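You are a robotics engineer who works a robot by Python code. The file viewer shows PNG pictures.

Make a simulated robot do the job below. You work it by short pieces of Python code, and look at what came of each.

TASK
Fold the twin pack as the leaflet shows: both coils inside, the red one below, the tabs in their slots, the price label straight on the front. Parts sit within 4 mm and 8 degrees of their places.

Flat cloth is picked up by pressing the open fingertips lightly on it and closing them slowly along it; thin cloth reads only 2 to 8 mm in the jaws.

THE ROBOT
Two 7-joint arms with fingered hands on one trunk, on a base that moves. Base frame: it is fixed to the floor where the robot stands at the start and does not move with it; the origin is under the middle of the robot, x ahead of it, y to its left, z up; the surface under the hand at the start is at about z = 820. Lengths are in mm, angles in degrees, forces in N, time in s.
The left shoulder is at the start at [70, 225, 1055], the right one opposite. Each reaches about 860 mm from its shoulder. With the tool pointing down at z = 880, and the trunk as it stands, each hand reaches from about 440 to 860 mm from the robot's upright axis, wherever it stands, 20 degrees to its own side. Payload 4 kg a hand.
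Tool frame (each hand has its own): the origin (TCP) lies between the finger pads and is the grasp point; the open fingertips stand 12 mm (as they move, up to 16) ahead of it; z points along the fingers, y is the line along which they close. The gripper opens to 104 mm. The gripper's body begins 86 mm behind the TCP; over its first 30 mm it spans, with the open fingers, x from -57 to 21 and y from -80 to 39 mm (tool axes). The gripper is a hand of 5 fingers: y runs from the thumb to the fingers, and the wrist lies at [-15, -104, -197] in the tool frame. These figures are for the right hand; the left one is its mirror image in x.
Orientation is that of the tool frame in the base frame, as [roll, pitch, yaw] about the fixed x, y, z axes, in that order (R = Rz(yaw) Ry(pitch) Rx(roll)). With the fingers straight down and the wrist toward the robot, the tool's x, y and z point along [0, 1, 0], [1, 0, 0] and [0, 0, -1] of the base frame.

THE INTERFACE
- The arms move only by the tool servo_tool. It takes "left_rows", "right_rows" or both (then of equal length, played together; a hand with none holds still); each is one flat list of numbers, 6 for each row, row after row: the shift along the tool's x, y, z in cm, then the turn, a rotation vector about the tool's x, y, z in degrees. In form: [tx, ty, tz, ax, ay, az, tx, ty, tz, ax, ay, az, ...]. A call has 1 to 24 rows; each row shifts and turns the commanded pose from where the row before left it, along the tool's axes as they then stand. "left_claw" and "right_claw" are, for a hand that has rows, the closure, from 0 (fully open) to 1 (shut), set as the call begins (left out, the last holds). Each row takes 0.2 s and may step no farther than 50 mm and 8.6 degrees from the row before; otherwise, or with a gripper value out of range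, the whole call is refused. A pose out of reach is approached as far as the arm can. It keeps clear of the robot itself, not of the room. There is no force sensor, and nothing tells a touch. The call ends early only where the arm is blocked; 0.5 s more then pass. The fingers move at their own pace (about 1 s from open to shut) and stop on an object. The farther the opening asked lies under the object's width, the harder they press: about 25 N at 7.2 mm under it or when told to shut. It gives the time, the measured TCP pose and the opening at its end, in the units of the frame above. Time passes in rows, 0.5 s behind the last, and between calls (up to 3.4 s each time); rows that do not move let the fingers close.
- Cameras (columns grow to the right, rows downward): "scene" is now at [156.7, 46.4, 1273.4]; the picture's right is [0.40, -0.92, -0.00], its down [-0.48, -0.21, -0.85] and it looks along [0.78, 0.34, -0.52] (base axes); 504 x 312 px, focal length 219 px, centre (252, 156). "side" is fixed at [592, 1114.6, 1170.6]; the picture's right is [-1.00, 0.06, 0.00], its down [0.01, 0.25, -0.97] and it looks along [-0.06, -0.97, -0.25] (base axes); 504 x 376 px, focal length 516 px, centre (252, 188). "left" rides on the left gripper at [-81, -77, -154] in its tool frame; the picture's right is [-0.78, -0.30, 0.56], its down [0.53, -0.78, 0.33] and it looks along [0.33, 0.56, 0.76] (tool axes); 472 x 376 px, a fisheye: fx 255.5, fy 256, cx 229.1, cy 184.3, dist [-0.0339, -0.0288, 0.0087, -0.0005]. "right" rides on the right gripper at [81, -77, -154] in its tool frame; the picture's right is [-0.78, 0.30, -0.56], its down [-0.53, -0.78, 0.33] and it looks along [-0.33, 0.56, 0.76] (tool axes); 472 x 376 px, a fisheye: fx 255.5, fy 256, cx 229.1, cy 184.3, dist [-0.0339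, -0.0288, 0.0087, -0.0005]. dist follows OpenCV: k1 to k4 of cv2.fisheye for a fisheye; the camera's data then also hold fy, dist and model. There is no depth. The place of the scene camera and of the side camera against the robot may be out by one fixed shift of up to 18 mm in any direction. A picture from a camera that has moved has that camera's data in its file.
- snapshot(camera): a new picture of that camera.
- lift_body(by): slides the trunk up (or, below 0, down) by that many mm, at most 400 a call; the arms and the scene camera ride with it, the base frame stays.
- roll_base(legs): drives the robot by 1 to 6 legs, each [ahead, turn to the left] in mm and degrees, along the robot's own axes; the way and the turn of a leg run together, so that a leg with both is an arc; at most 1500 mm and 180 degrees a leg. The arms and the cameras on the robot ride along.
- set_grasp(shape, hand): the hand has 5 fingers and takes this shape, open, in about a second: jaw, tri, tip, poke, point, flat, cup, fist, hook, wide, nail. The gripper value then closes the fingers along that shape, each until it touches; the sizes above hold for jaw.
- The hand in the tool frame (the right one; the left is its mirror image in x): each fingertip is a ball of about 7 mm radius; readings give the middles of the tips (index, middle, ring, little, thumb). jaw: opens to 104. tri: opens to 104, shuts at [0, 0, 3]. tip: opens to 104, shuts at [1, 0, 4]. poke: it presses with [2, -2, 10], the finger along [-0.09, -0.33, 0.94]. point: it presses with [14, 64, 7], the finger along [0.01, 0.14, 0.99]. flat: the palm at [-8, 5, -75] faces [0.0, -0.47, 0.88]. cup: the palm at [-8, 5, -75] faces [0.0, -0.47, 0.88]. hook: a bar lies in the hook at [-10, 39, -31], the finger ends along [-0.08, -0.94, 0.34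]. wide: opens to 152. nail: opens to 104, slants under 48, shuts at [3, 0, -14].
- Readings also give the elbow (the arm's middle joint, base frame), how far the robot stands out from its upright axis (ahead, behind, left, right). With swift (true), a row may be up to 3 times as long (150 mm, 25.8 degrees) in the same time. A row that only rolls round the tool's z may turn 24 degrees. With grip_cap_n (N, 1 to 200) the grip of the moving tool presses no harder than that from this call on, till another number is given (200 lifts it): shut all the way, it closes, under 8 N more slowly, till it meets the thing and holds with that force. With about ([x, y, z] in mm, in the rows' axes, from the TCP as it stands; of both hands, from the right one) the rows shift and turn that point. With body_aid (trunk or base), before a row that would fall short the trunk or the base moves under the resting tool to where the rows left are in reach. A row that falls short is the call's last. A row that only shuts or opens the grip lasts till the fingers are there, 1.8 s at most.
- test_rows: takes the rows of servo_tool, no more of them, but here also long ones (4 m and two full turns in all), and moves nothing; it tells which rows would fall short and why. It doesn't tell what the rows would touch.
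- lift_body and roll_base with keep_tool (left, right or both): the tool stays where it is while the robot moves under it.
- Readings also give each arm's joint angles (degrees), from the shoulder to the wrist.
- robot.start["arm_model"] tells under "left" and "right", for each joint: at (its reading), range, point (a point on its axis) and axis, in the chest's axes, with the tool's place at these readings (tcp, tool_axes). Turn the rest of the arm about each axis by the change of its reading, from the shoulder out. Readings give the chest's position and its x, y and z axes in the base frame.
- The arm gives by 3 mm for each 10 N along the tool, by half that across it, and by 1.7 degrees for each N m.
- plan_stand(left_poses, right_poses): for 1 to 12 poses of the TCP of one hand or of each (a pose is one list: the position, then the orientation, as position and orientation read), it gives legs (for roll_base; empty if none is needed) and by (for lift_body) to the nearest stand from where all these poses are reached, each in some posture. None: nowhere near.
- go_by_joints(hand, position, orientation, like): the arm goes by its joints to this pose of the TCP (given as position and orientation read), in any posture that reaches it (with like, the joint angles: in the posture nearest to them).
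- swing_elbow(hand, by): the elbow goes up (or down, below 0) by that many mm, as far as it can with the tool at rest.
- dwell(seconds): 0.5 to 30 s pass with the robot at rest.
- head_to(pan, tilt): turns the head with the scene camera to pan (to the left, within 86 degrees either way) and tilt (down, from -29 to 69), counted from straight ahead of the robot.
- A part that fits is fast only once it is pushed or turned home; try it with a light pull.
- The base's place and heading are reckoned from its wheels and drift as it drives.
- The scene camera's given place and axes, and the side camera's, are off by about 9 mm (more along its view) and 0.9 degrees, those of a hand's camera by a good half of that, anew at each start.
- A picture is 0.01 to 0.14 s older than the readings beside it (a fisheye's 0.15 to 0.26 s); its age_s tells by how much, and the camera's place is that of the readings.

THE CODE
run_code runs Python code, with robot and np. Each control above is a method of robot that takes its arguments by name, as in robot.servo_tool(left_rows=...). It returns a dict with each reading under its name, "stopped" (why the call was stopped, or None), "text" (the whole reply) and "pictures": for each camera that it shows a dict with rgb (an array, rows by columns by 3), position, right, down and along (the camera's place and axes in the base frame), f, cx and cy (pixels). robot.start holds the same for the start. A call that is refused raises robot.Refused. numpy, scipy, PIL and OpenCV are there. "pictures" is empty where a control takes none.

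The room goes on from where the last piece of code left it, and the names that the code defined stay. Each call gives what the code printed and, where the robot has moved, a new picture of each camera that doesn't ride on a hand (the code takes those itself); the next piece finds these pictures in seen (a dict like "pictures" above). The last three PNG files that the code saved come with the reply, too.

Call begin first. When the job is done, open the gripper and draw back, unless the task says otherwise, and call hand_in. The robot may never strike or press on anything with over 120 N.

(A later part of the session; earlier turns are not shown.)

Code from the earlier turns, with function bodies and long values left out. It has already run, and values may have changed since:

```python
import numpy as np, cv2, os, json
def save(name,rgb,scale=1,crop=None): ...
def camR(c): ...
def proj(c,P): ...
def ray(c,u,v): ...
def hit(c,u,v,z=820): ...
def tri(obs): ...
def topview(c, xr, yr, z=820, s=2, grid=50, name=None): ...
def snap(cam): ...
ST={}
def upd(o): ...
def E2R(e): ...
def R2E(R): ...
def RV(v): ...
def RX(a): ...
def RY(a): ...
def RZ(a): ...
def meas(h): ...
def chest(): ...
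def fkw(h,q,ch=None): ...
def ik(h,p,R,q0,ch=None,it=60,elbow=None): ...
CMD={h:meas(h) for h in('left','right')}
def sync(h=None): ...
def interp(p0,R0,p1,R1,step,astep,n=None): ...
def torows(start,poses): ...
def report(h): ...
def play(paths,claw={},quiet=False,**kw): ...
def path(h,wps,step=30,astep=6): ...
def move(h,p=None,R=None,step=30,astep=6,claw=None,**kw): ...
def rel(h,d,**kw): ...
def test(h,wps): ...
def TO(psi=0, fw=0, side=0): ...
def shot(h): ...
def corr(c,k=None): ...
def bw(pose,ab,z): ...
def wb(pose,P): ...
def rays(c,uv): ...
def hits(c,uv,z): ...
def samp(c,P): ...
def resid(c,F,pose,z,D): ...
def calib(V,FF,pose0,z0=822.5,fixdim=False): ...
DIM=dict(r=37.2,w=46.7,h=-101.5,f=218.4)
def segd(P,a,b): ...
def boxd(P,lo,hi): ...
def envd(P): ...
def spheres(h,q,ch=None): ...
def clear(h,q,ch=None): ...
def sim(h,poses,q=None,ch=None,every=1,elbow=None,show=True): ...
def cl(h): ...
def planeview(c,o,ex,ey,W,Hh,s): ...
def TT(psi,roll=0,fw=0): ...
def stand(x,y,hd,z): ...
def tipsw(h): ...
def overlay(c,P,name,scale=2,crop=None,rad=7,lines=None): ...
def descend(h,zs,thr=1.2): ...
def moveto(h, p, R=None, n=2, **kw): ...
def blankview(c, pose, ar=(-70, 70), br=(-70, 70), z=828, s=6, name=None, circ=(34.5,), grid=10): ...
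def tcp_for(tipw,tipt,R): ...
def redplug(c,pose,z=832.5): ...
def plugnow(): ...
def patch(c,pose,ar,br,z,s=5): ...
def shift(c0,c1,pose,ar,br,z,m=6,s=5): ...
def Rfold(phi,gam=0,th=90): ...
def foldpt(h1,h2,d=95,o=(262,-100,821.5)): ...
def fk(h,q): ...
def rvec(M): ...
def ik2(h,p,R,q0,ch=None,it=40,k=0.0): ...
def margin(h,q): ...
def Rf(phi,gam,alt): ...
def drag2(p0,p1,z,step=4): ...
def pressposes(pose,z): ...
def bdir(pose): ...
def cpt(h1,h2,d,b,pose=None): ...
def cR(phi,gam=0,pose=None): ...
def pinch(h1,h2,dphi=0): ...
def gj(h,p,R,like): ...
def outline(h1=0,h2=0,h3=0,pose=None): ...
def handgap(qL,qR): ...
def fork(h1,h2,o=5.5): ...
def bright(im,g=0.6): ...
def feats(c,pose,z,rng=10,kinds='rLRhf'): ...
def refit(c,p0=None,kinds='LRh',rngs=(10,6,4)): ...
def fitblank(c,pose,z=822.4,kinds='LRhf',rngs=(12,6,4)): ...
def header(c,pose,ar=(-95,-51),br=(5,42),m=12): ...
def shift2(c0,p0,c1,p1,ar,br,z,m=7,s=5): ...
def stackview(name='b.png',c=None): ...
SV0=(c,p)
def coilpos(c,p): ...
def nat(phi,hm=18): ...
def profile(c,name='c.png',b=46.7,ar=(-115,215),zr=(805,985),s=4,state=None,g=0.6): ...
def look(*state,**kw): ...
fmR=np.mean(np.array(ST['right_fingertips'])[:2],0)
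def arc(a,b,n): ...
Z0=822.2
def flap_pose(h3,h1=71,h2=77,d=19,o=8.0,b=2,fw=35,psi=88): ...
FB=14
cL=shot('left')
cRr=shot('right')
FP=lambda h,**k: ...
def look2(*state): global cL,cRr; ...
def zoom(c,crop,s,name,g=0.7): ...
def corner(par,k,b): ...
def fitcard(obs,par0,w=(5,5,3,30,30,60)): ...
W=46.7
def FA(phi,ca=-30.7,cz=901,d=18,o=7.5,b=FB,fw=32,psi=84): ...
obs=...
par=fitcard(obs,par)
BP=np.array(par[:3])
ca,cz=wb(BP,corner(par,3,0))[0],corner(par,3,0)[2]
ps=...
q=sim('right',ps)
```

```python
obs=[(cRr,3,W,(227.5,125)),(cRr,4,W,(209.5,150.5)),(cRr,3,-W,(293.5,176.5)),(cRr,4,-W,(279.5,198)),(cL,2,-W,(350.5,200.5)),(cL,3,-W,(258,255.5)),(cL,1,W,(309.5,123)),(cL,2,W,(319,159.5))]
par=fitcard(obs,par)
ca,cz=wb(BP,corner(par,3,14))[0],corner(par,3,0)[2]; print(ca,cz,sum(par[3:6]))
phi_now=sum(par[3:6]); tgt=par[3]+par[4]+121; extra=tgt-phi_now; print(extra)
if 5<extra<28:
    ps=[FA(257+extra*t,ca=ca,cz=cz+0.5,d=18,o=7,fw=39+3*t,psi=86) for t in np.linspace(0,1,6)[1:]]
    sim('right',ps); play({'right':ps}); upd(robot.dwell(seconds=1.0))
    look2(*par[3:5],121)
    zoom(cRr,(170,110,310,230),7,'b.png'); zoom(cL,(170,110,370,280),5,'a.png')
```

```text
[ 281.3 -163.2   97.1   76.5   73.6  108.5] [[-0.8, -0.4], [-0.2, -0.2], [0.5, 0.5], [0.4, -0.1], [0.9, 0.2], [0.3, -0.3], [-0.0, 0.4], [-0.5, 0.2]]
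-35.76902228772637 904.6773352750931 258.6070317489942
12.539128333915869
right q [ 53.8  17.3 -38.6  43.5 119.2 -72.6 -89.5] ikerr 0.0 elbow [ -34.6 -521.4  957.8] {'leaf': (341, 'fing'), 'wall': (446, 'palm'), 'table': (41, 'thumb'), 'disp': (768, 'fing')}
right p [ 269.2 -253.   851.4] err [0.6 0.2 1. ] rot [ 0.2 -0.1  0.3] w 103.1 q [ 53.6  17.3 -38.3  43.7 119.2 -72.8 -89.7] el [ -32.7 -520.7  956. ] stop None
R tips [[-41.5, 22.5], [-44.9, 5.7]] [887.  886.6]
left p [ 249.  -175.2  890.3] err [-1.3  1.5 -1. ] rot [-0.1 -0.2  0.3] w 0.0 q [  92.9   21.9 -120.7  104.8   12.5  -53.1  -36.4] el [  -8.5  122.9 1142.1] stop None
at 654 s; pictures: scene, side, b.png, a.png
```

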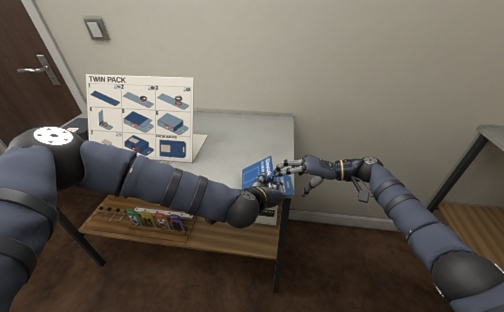

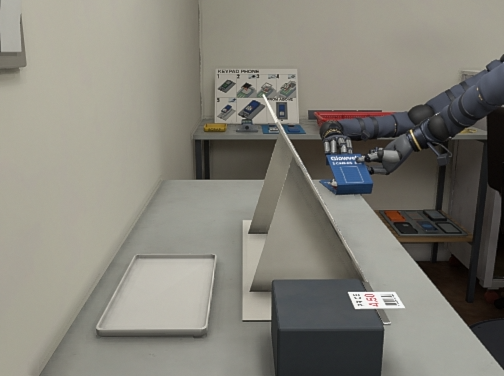

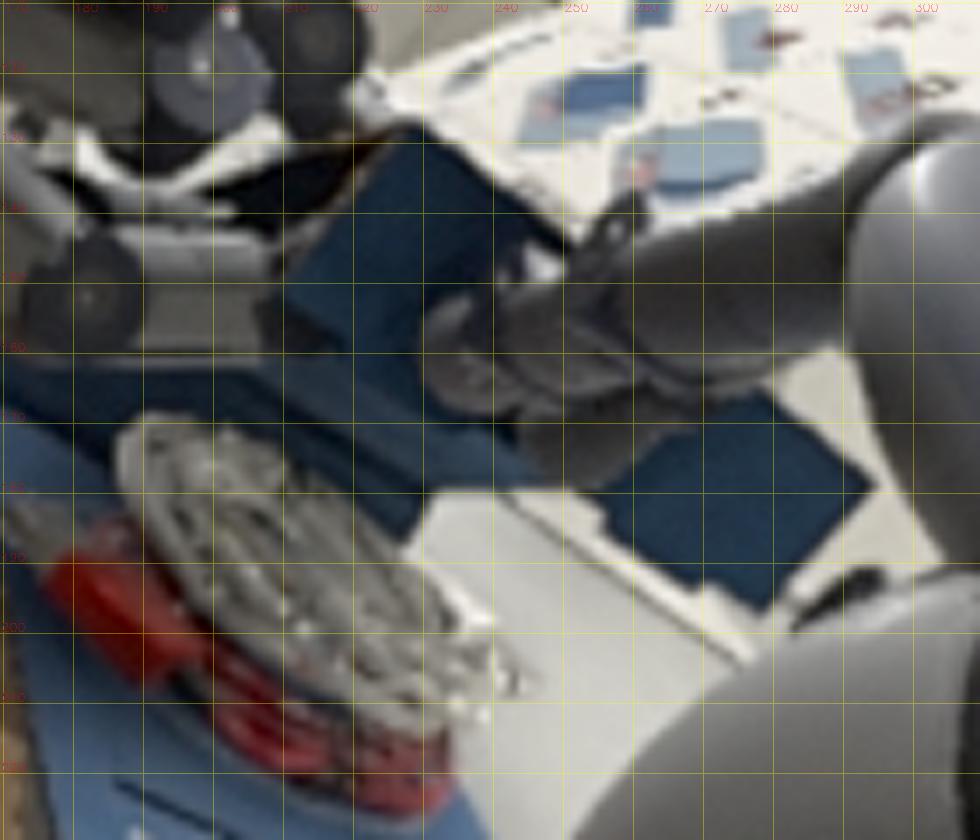

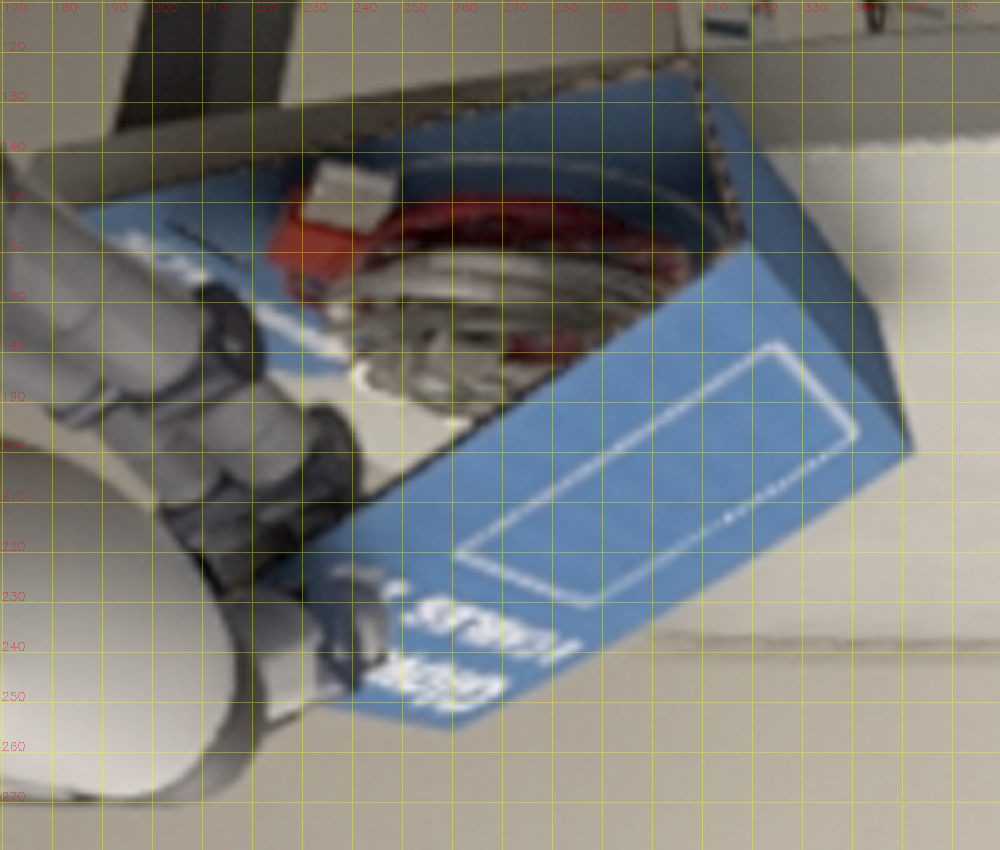

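```python
obs=[(cRr,3,W,(228,126.5)),(cRr,4,W,(209.5,152)),(cRr,3,-W,(294.5,178.5)),(cRr,4,-W,(278.5,197)),(cL,2,-W,(352.5,200)),(cL,3,-W,(260.5,255.5)),(cL,1,W,(308.5,122)),(cL,2,W,(318.5,158.5))]
par=fitcard(obs,par)
ps=[FA(p,ca=ca,cz=cz+0.5,d=18,o=7,fw=42,psi=86) for p in (264,258,252,246,240,234)]
ps+=[FA(230,ca=ca,cz=cz+0.5,d=18,o=o,fw=42,psi=86) for o in (10,14,18)]
play({'right':ps})
look2(*par[3:5],86)
zoom(cRr,(170,110,310,230),7,'b.png'); zoom(cL,(170,110,370,280),5,'a.png')
```

```text
[ 282.  -162.3   98.6   75.7   74.4  114.9] [[-0.7, -0.1], [-0.3, -0.3], [-1.4, -0.4], [-0.2, 1.3], [0.7, 1.7], [0.3, 1.1], [-0.2, 3.1], [-0.9, 2.8]]
right p [ 272.4 -270.5  864.1] err [ 1.6  0.8 -2. ] rot [-0.1 -0.2  0.1] w 103.8 q [ 54.4  19.2 -37.6  44.9 119.1 -74.3 -88. ] el [ -34.8 -531.   964.7] stop None
R tips [[-58.1, 21.0], [-61.4, 4.2]] [900.9 900.5]
left p [ 249.4 -177.6  890.5] err [-0.9 -0.9 -0.8] rot [-0.1 -0.3  0.1] w 0.0 q [  92.9   21.8 -120.7  104.7   12.6  -53.   -36.4] el [ -10.8  121.8 1138.7] stop None
at 657 s; pictures: scene, side, b.png, a.png
```

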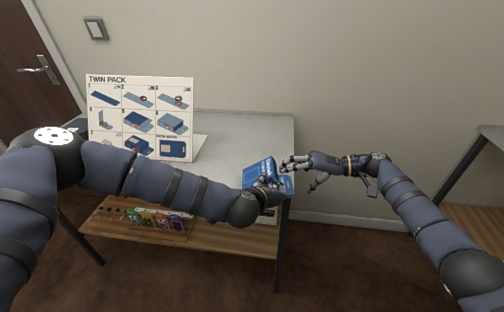

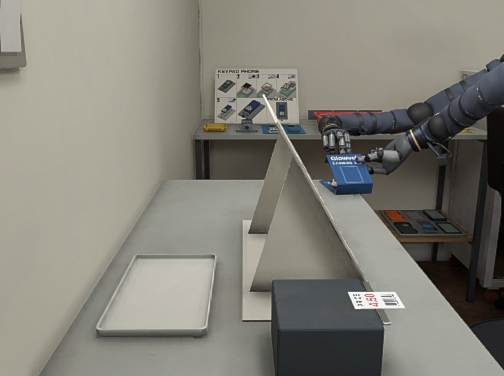

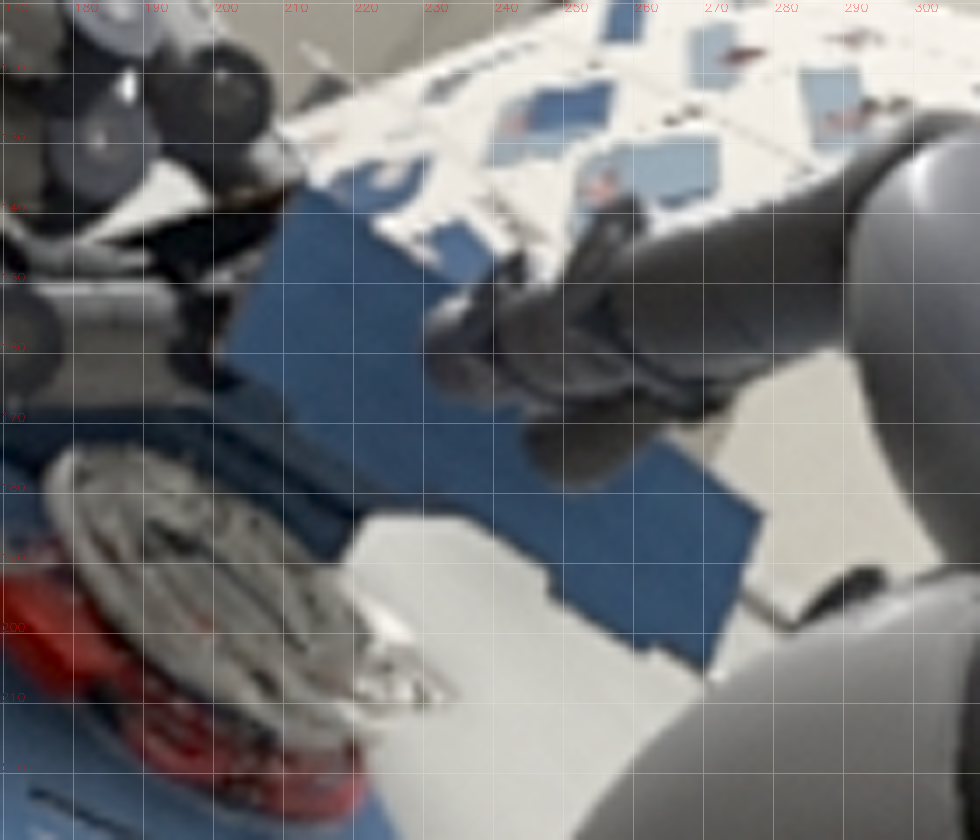

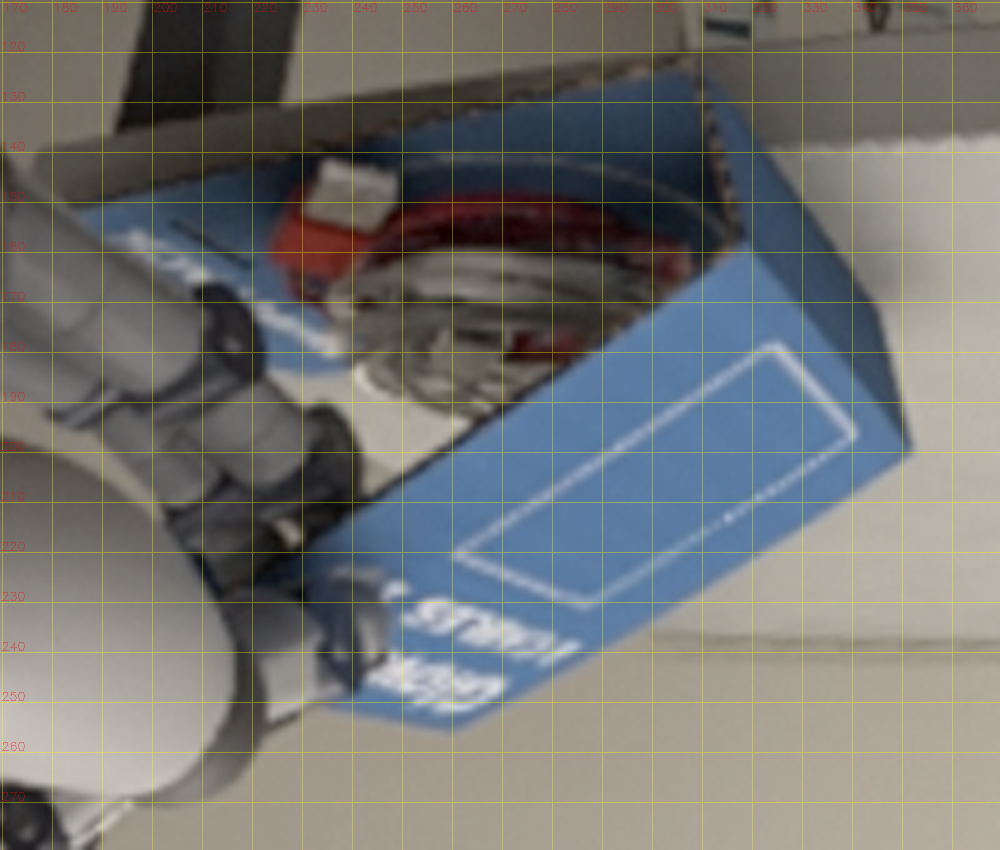

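```python
obs=[(cRr,3,W,(212.5,136)),(cRr,4,W,(201.5,160.5)),(cRr,3,-W,(278.5,183.5)),(cRr,4,-W,(270.5,205.5)),(cRr,2,-W,(221.5,183.3)),(cL,2,-W,(352,200)),(cL,3,-W,(260,255.5)),(cL,1,W,(308.5,122)),(cL,2,W,(318.5,158.5))]
par=fitcard(obs,list(par[:5])+[85])
overlay(cRr,tipsw('right')[:2],'b.png',3,crop=(100,60,380,330),lines=outline(*par[3:6],pose=par[:3]))
```

```text
[ 281.8 -164.8   98.1   75.5   74.7   86.7] [[-0.3, -0.7], [-0.7, 0.1], [-0.2, -0.2], [0.6, 0.1], [0.2, -1.3], [0.7, 0.4], [0.3, -0.4], [-0.1, 1.6], [-0.6, 0.9]]
at 657 s; pictures: b.png
```

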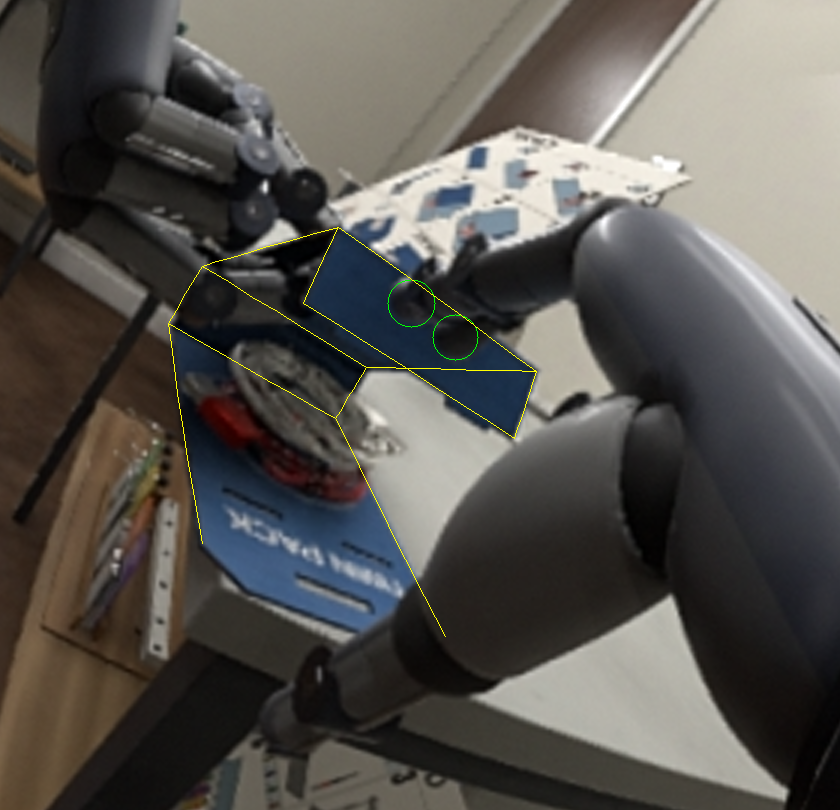

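```python
print(wb(BP,corner(par,3,14)))
old=FA(269.5,ca=ca,cz=cz+0.5,d=18,o=7,fw=42,psi=86)
BPo=BP.copy(); BP=np.array(par[:3]); ca,cz=wb(BP,corner(par,3,14))[0],corner(par,3,0)[2]; print(ca,cz)
FB2=20
new=FA(272,ca=ca,cz=cz+0.5,d=18,o=7,fw=42,psi=87,b=FB2); print(old[0],new[0], wb(BP,old[0]),wb(BP,new[0]))
F2=lambda p,o=7: FA(p,ca=ca,cz=cz+0.5,d=18,o=o,fw=42,psi=87,b=FB2)
ps=[F2(232,14),F2(236,10)]+[F2(p) for p in (240,246,252,258,263,267,270,272,272)]
q=sim('right',ps); print(handgap(ST['left_joint angles'],q))
play({'right':ps})
look2(*par[3:5],120)
zoom(cRr,(170,110,310,230),7,'b.png'); zoom(cL,(170,110,370,280),5,'a.png')
```

```text
[-37.3  12.5]
-35.085790298357324 904.4381533028314
[ 268.6 -253.2  850.4] [ 265.2 -254.6  849.9] [-85.7  25.5] [-86.6  29.1]
right q [ 53.7  17.2 -38.1  43.3 118.8 -73.9 -89.8] ikerr 0.0 elbow [ -34.7 -521.1  957.6] {'leaf': (343, 'fing'), 'wall': (446, 'palm'), 'table': (42, 'thumb'), 'disp': (770, 'fing')}
(58, 'fing', 'fing')
right p [ 265.4 -254.9  849.5] err [ 0.2 -0.3 -0.4] rot [-0.  -0.1 -0.1] w 103.2 q [ 53.3  17.2 -37.6  43.7 118.4 -73.9 -89.8] el [ -34.3 -519.7  956.7] stop None
R tips [[-41.5, 29.5], [-43.9, 11.3]] [886.7 885.4]
left p [ 250.6 -175.5  890.5] err [ 0.3  1.2 -0.8] rot [ 0.  -0.3  0.3] w 0.8 q [  93.    21.9 -120.7  104.8   12.6  -53.1  -36.5] el [ -10.   123.8 1140.7] stop None
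at 661 s; pictures: scene, side, b.png, a.png
```

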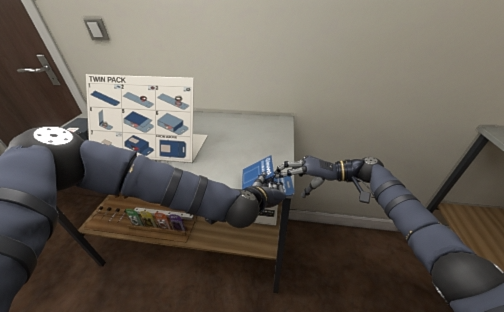

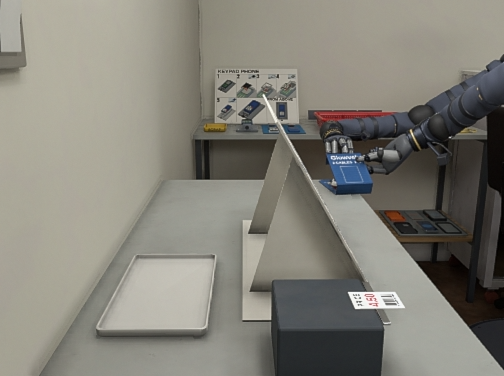

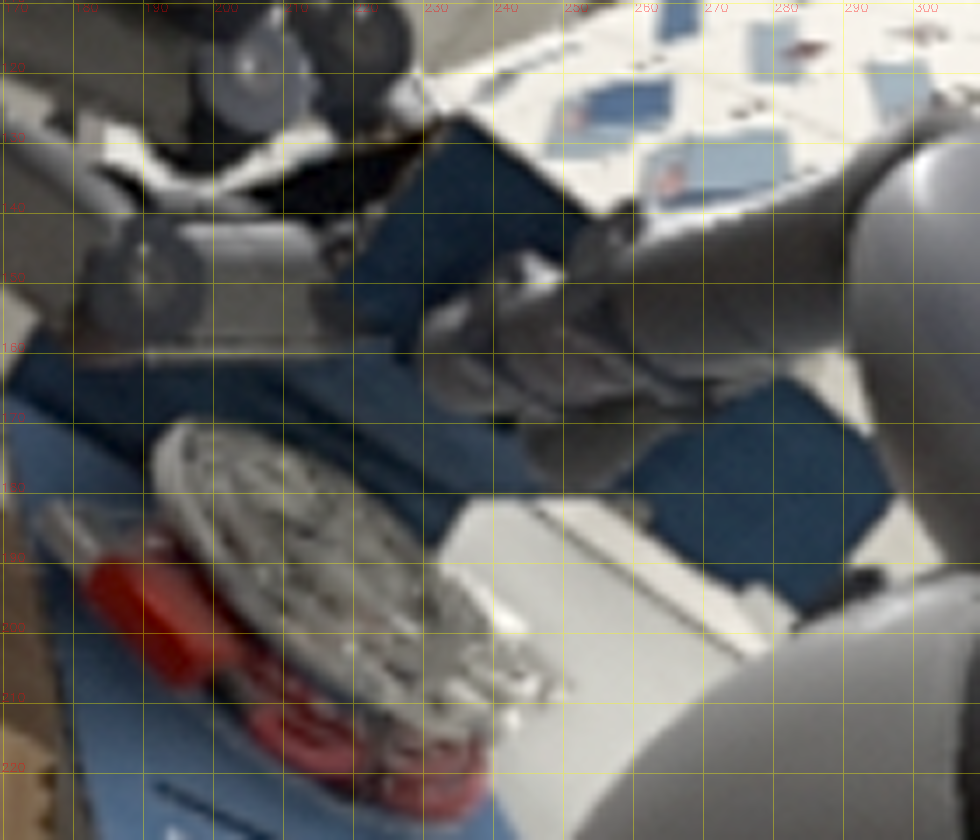

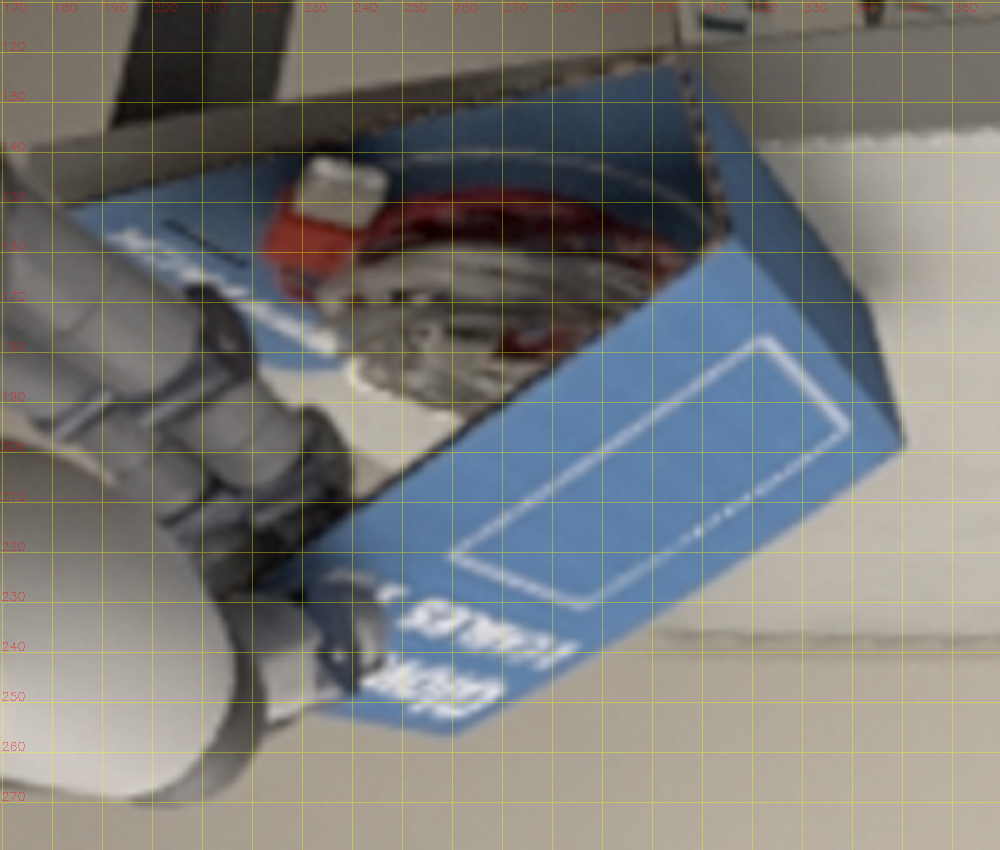

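```python
ps=[F2(p) for p in (266,260,254,248,242)]+[F2(236,o) for o in (10,15,20)]
ps+=[FA(232,ca=ca,cz=cz+0.5,d=18,o=26,fw=42,psi=87,b=10)]
play({'right':ps})
look2(*par[3:5],90)
zoom(cRr,(160,120,300,240),7,'b.png'); zoom(cL,(170,110,370,280),5,'a.png')
```

```text
right p [ 279.8 -279.3  868.6] err [ 1.1 -1.1 -1.3] rot [-0.3  0.   0. ] w 101.0 q [ 57.3  18.2 -38.6  39.  120.4 -77.2 -90.7] el [ -24.1 -526.   974.6] stop None
R tips [[-68.0, 17.8], [-69.0, 0.8]] [906.  904.8]
left p [ 249.5 -176.6  890.3] err [-0.8  0.1 -1. ] rot [-0.1 -0.2  0. ] w 0.0 q [  92.7   21.7 -120.7  104.6   12.4  -53.   -36.4] el [  -8.1  121.6 1142.1] stop None
at 664 s; pictures: scene, side, b.png, a.png
```

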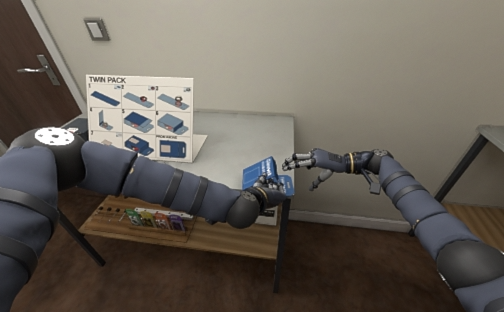

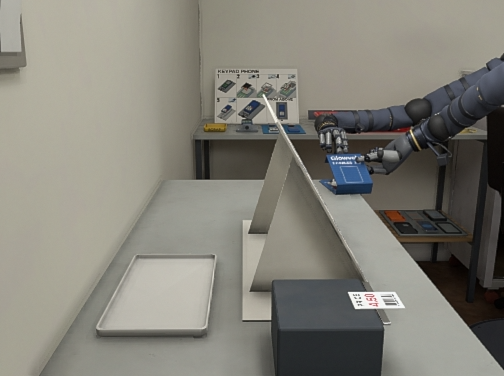

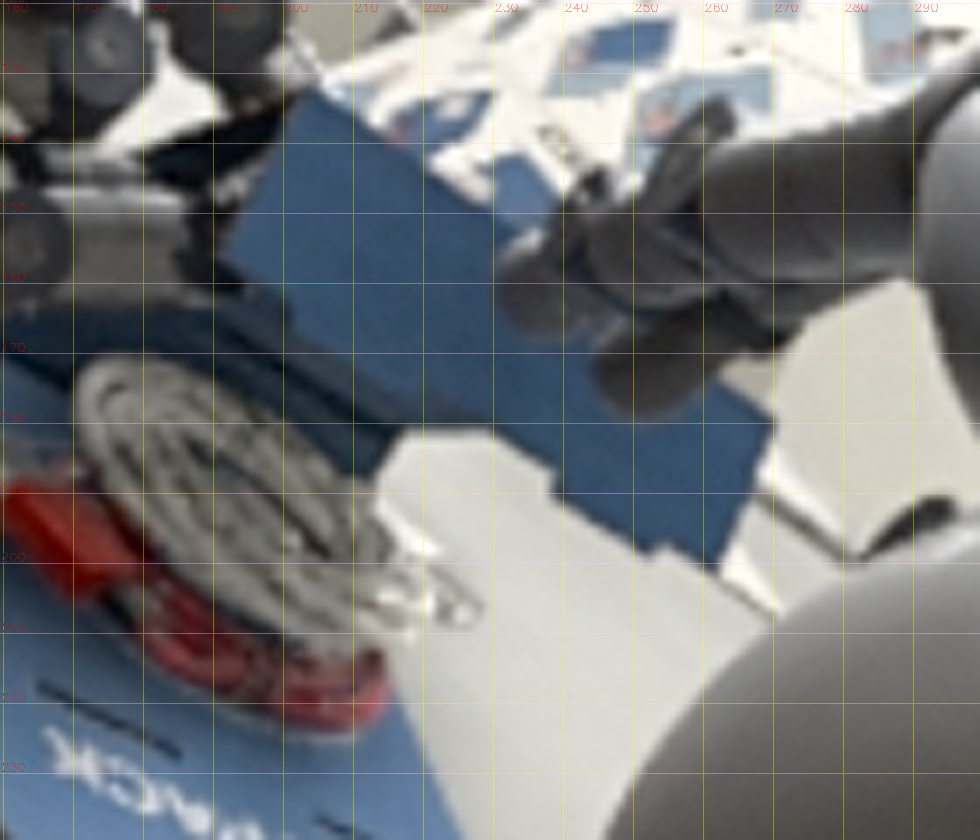

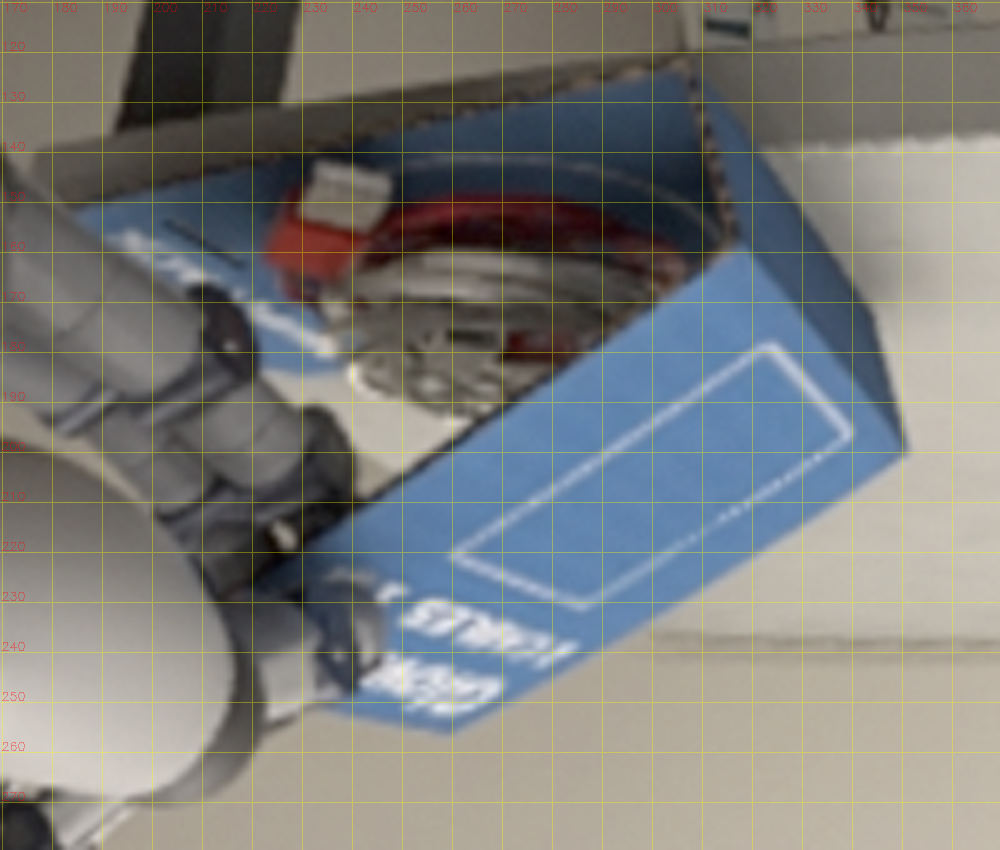

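```python
_corner=corner
def corner(par,k,b):
    if k==5: return bw(par[:3],[-56.75,b],Z0)
    return _corner(par,k,b)
obs=[(cRr,3,W,(203,132)),(cRr,4,W,(191.5,156)),(cRr,3,-W,(270.5,180)),(cRr,4,-W,(262.5,201.7)),(cRr,2,-W,(216.5,181)),(cRr,5,36,(164.5,217.3)),(cRr,5,12,(185.5,227.5)),(cL,2,-W,(351,200)),(cL,3,-W,(260,256)),(cL,1,W,(307.5,122)),(cL,2,W,(317.5,158.5))]
par=fitcard(obs,list(par[:5])+[85])
overlay(cRr,tipsw('right')[:2],'b.png',3,crop=(100,60,380,330),lines=outline(*par[3:6],pose=par[:3]))
cl('left'); print(wb(par[:3],tipsw('left')))
p,R=CMD['left']
q=sim('left',path('left',[(p+[38,0,0],R)]))
```

```text
[ 280.6 -165.3   98.    74.7   75.2   88. ] [[0.2, -0.4], [-0.2, -0.0], [-0.1, -0.1], [0.1, 0.0], [0.4, -0.7], [0.1, -0.1], [-0.1, -0.3], [1.4, 0.2], [-0.4, -0.4], [-0.3, 0.9], [-0.2, 0.3]]
left {'leaf': (299, 'thumb'), 'wall': (547, 'fing'), 'table': (40, 'fing'), 'disp': (555, 'upper')}
[[ -4.9  29. ]
 [-17.5  29.5]
 [-18.8  99.4]
 [-27.4 104.7]
 [ -3.5  30.3]]
left q [  93.    19.9 -120.7   96.4   15.   -46.4  -38.5] ikerr 0.0 elbow [  -4.   111.8 1142.2] {'leaf': (276, 'cam'), 'wall': (509, 'fing'), 'table': (16, 'fing'), 'disp': (557, 'upper')}
at 664 s; pictures: b.png
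```

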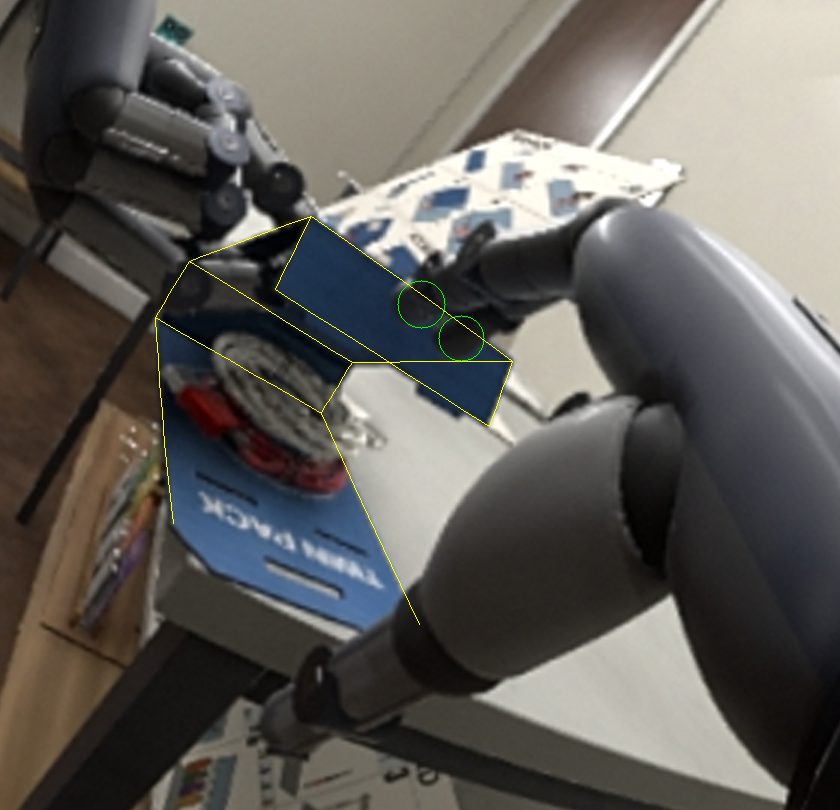

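```python
BP=np.array(par[:3]); rel('right',[0,-15,0]) if False else None
p,R=CMD['left']; c0=np.r_[BP[:2],0]; ps=[]
N=24
for t in np.linspace(0,1,N+1)[1:]:
    s=t*t*(3-2*t); Rz=RZ(-7*s); ps.append((c0+Rz@(p-c0)+np.array([38,3,0])*s,Rz@R))
q=sim('left',ps)
pr,Rr=CMD['right']; pr2=pr+[30,-12,0]
q2=sim('right',path('right',[(pr2,TO(82,36))])); print(handgap(q,q2))
pR=[(pr+(pr2-pr)*t,TO(87-5*t,42-6*t)) for t in np.linspace(0,1,13)[1:]]
play({'left':ps,'right':pR})
BP=BP+[38,3,-7]
look2(*par[3:6])
```

```text
left q [  94.    24.  -122.2   97.6   11.2  -37.5  -40.2] ikerr 0.0 elbow [ -12.7  134.3 1146.5] {'leaf': (254, 'cam'), 'wall': (515, 'fing'), 'table': (18, 'fing'), 'disp': (553, 'upper')}
right q [ 61.4  17.7 -41.1  35.3 116.5 -73.5 -87.6] ikerr 0.0 elbow [ -12.  -522.7  996.7] {'leaf': (363, 'fing'), 'wall': (411, 'palm'), 'table': (79, 'thumb'), 'disp': (794, 'fing')}
(95, 'fing', 'fing')
left p [ 286.2 -170.9  891.8] err [-0.9 -1.   0.5] rot [-0.1 -0.2  0. ] w 0.0 q [  93.7   24.  -121.7   97.8   11.3  -38.1  -40.6] el [ -13.1  133.5 1145.2] stop None
right p [ 309.  -289.5  868. ] err [ 0.3  0.7 -1.9] rot [0.2 0.2 0.1] w 101.0 q [ 61.8  17.  -40.4  33.7 116.1 -74.3 -88.3] el [ -12.1 -519.7  996.7] stop None
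R tips [[-78.7, 12.6], [-79.2, -4.4]] [901.1 899.7]
left p [ 286.3 -170.7  891.9] err [-0.8 -0.8  0.6] rot [ 0.2 -0.2  0.1] w 0.0 q [  93.7   24.  -121.7   97.8   11.3  -38.1  -40.6] el [ -12.9  132.9 1142.1] stop None
at 671 s; pictures: scene, side, b.png, a.png
```

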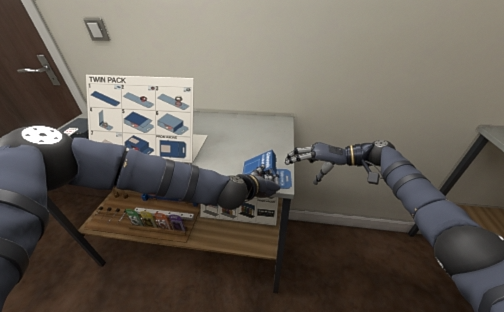

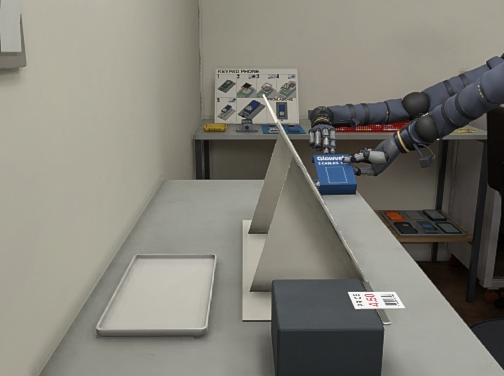

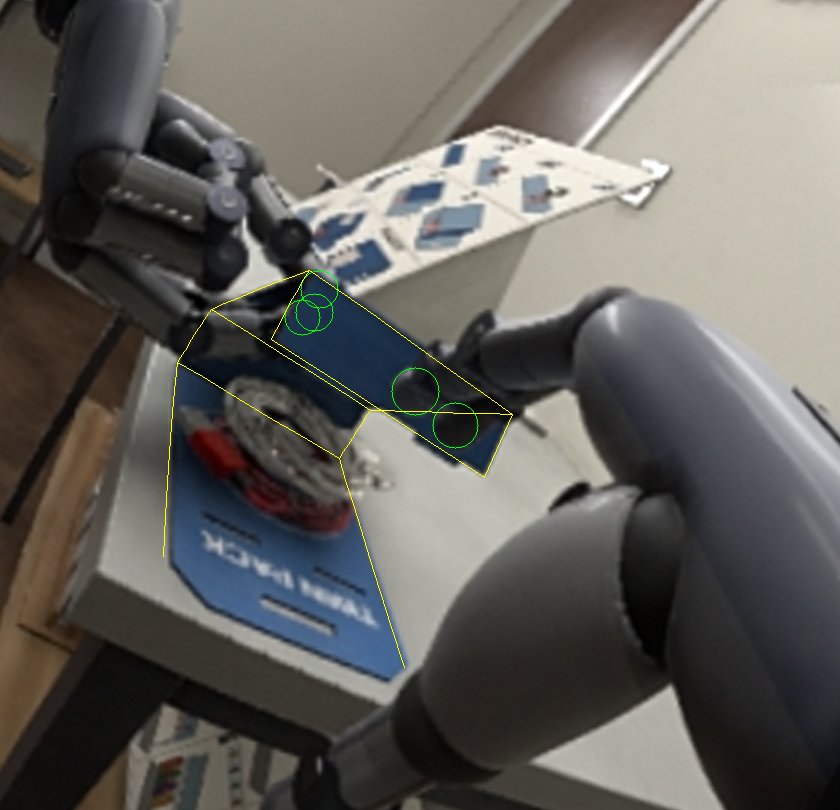

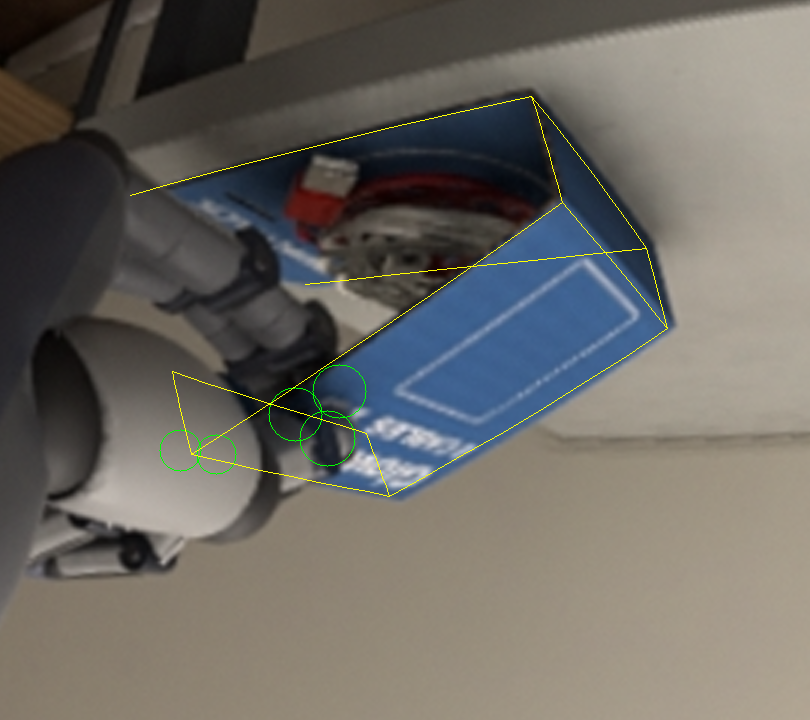

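```python
p,R=CMD['left']
play({'left':[(p,R)]*3},{'left':0.8})
print(tipsw('left').round(1), ST['left_fingertips'])
ea,eb,ez=bdir(BP)
play({'left':path('left',[(p+eb*30,R),(p+eb*70,R)],step=8)})
cl('left')
look2(*par[3:6])
```

```text
left p [ 286.2 -170.8  891.7] err [-0.9 -0.9  0.4] rot [-0.  -0.1  0.3] w 22.7 q [  93.6   24.1 -121.7   97.8   11.3  -38.   -40.6] el [ -12.9  132.9 1142.1] stop None
[[ 288.6 -172.1  872.1]
 [ 288.1 -187.2  880.6]
 [ 228.8 -183.6  910.6]
 [ 222.3 -192.   918.2]
 [ 290.1 -161.7  906.8]] [[-9.4, 17.2, 2.5], [7.9, 18.0, 3.2], [24.9, -6.8, -56.1], [36.5, -8.5, -61.9], [0.0, -17.8, 3.2]]
left p [ 212.8 -170.4  893.2] err [-4.3  0.8  1.9] rot [-0.  -0.1  0.3] w 22.7 q [  93.4   27.9 -121.7  112.9    7.5  -49.9  -38.4] el [ -25.2  157.1 1141.1] stop None
left {'leaf': (309, 'thumb'), 'wall': (587, 'fing'), 'table': (76, 'fing'), 'disp': (545, 'upper')}
R tips [[-78.5, 12.1], [-79.0, -4.9]] [901.4 900. ]
left p [ 215.9 -171.1  890.6] err [-1.2  0.1 -0.7] rot [-0.  -0.1  0.3] w 22.7 q [  93.3   27.8 -121.7  112.8    7.5  -49.9  -38.4] el [ -22.9  154.3 1138.4] stop None
at 676 s; pictures: scene, side, b.png, a.png
```

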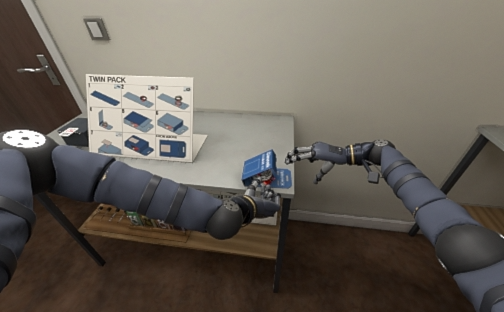

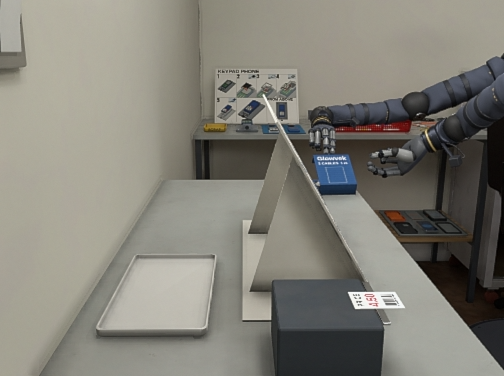

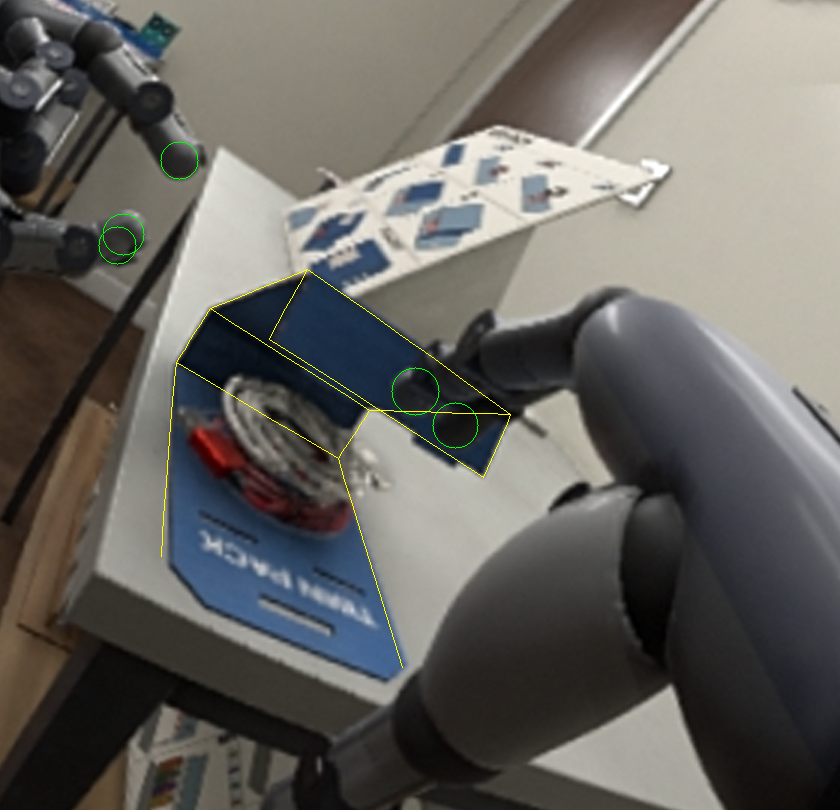

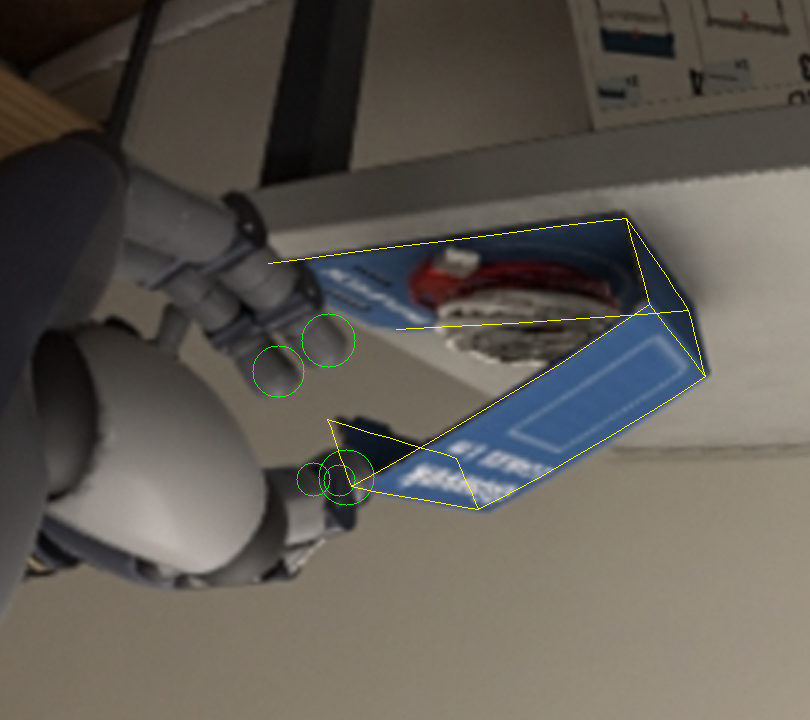

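```python
print(corr(cRr)['position'],corr(cL)['position'], corr(SV0[0])['position'] if 'hand' in SV0[0] else SV0[0]['position'],SV0[1])
print(DIM)
p,q_=header(cRr,BP,br=(-40,40),ar=(-95,-51)); print(p,q_)
p=refit(cRr,p,kinds='LRh',rngs=(5,4))
save('b.png',np.hstack([blankview(corr(cRr),p,z=z,s=5) for z in (841,829)]))
save('a.png',np.hstack([blankview(corr(SV0[0]),SV0[1],z=z,s=5) for z in (841,829)]))
print(coilpos(cRr,p))
```

```text
[ 214.5 -431.3  943.7] [ 67.7 -52.  916.7] [ 286.  -155.7 1071.4] [ 286.2 -164.4   92.2]
{'r': 37.2, 'w': 46.7, 'h': -101.5, 'f': 218.4}
[ 321.  -161.6   91. ] 0.64
blank [ 319.  -161.5   92.5] 0.2 [12, 17, 21, 0]
(array([ 12.3, -61.2]), 0.23, array([-12.6,  48.5]), 0.32)
at 676 s; pictures: b.png, a.png
```

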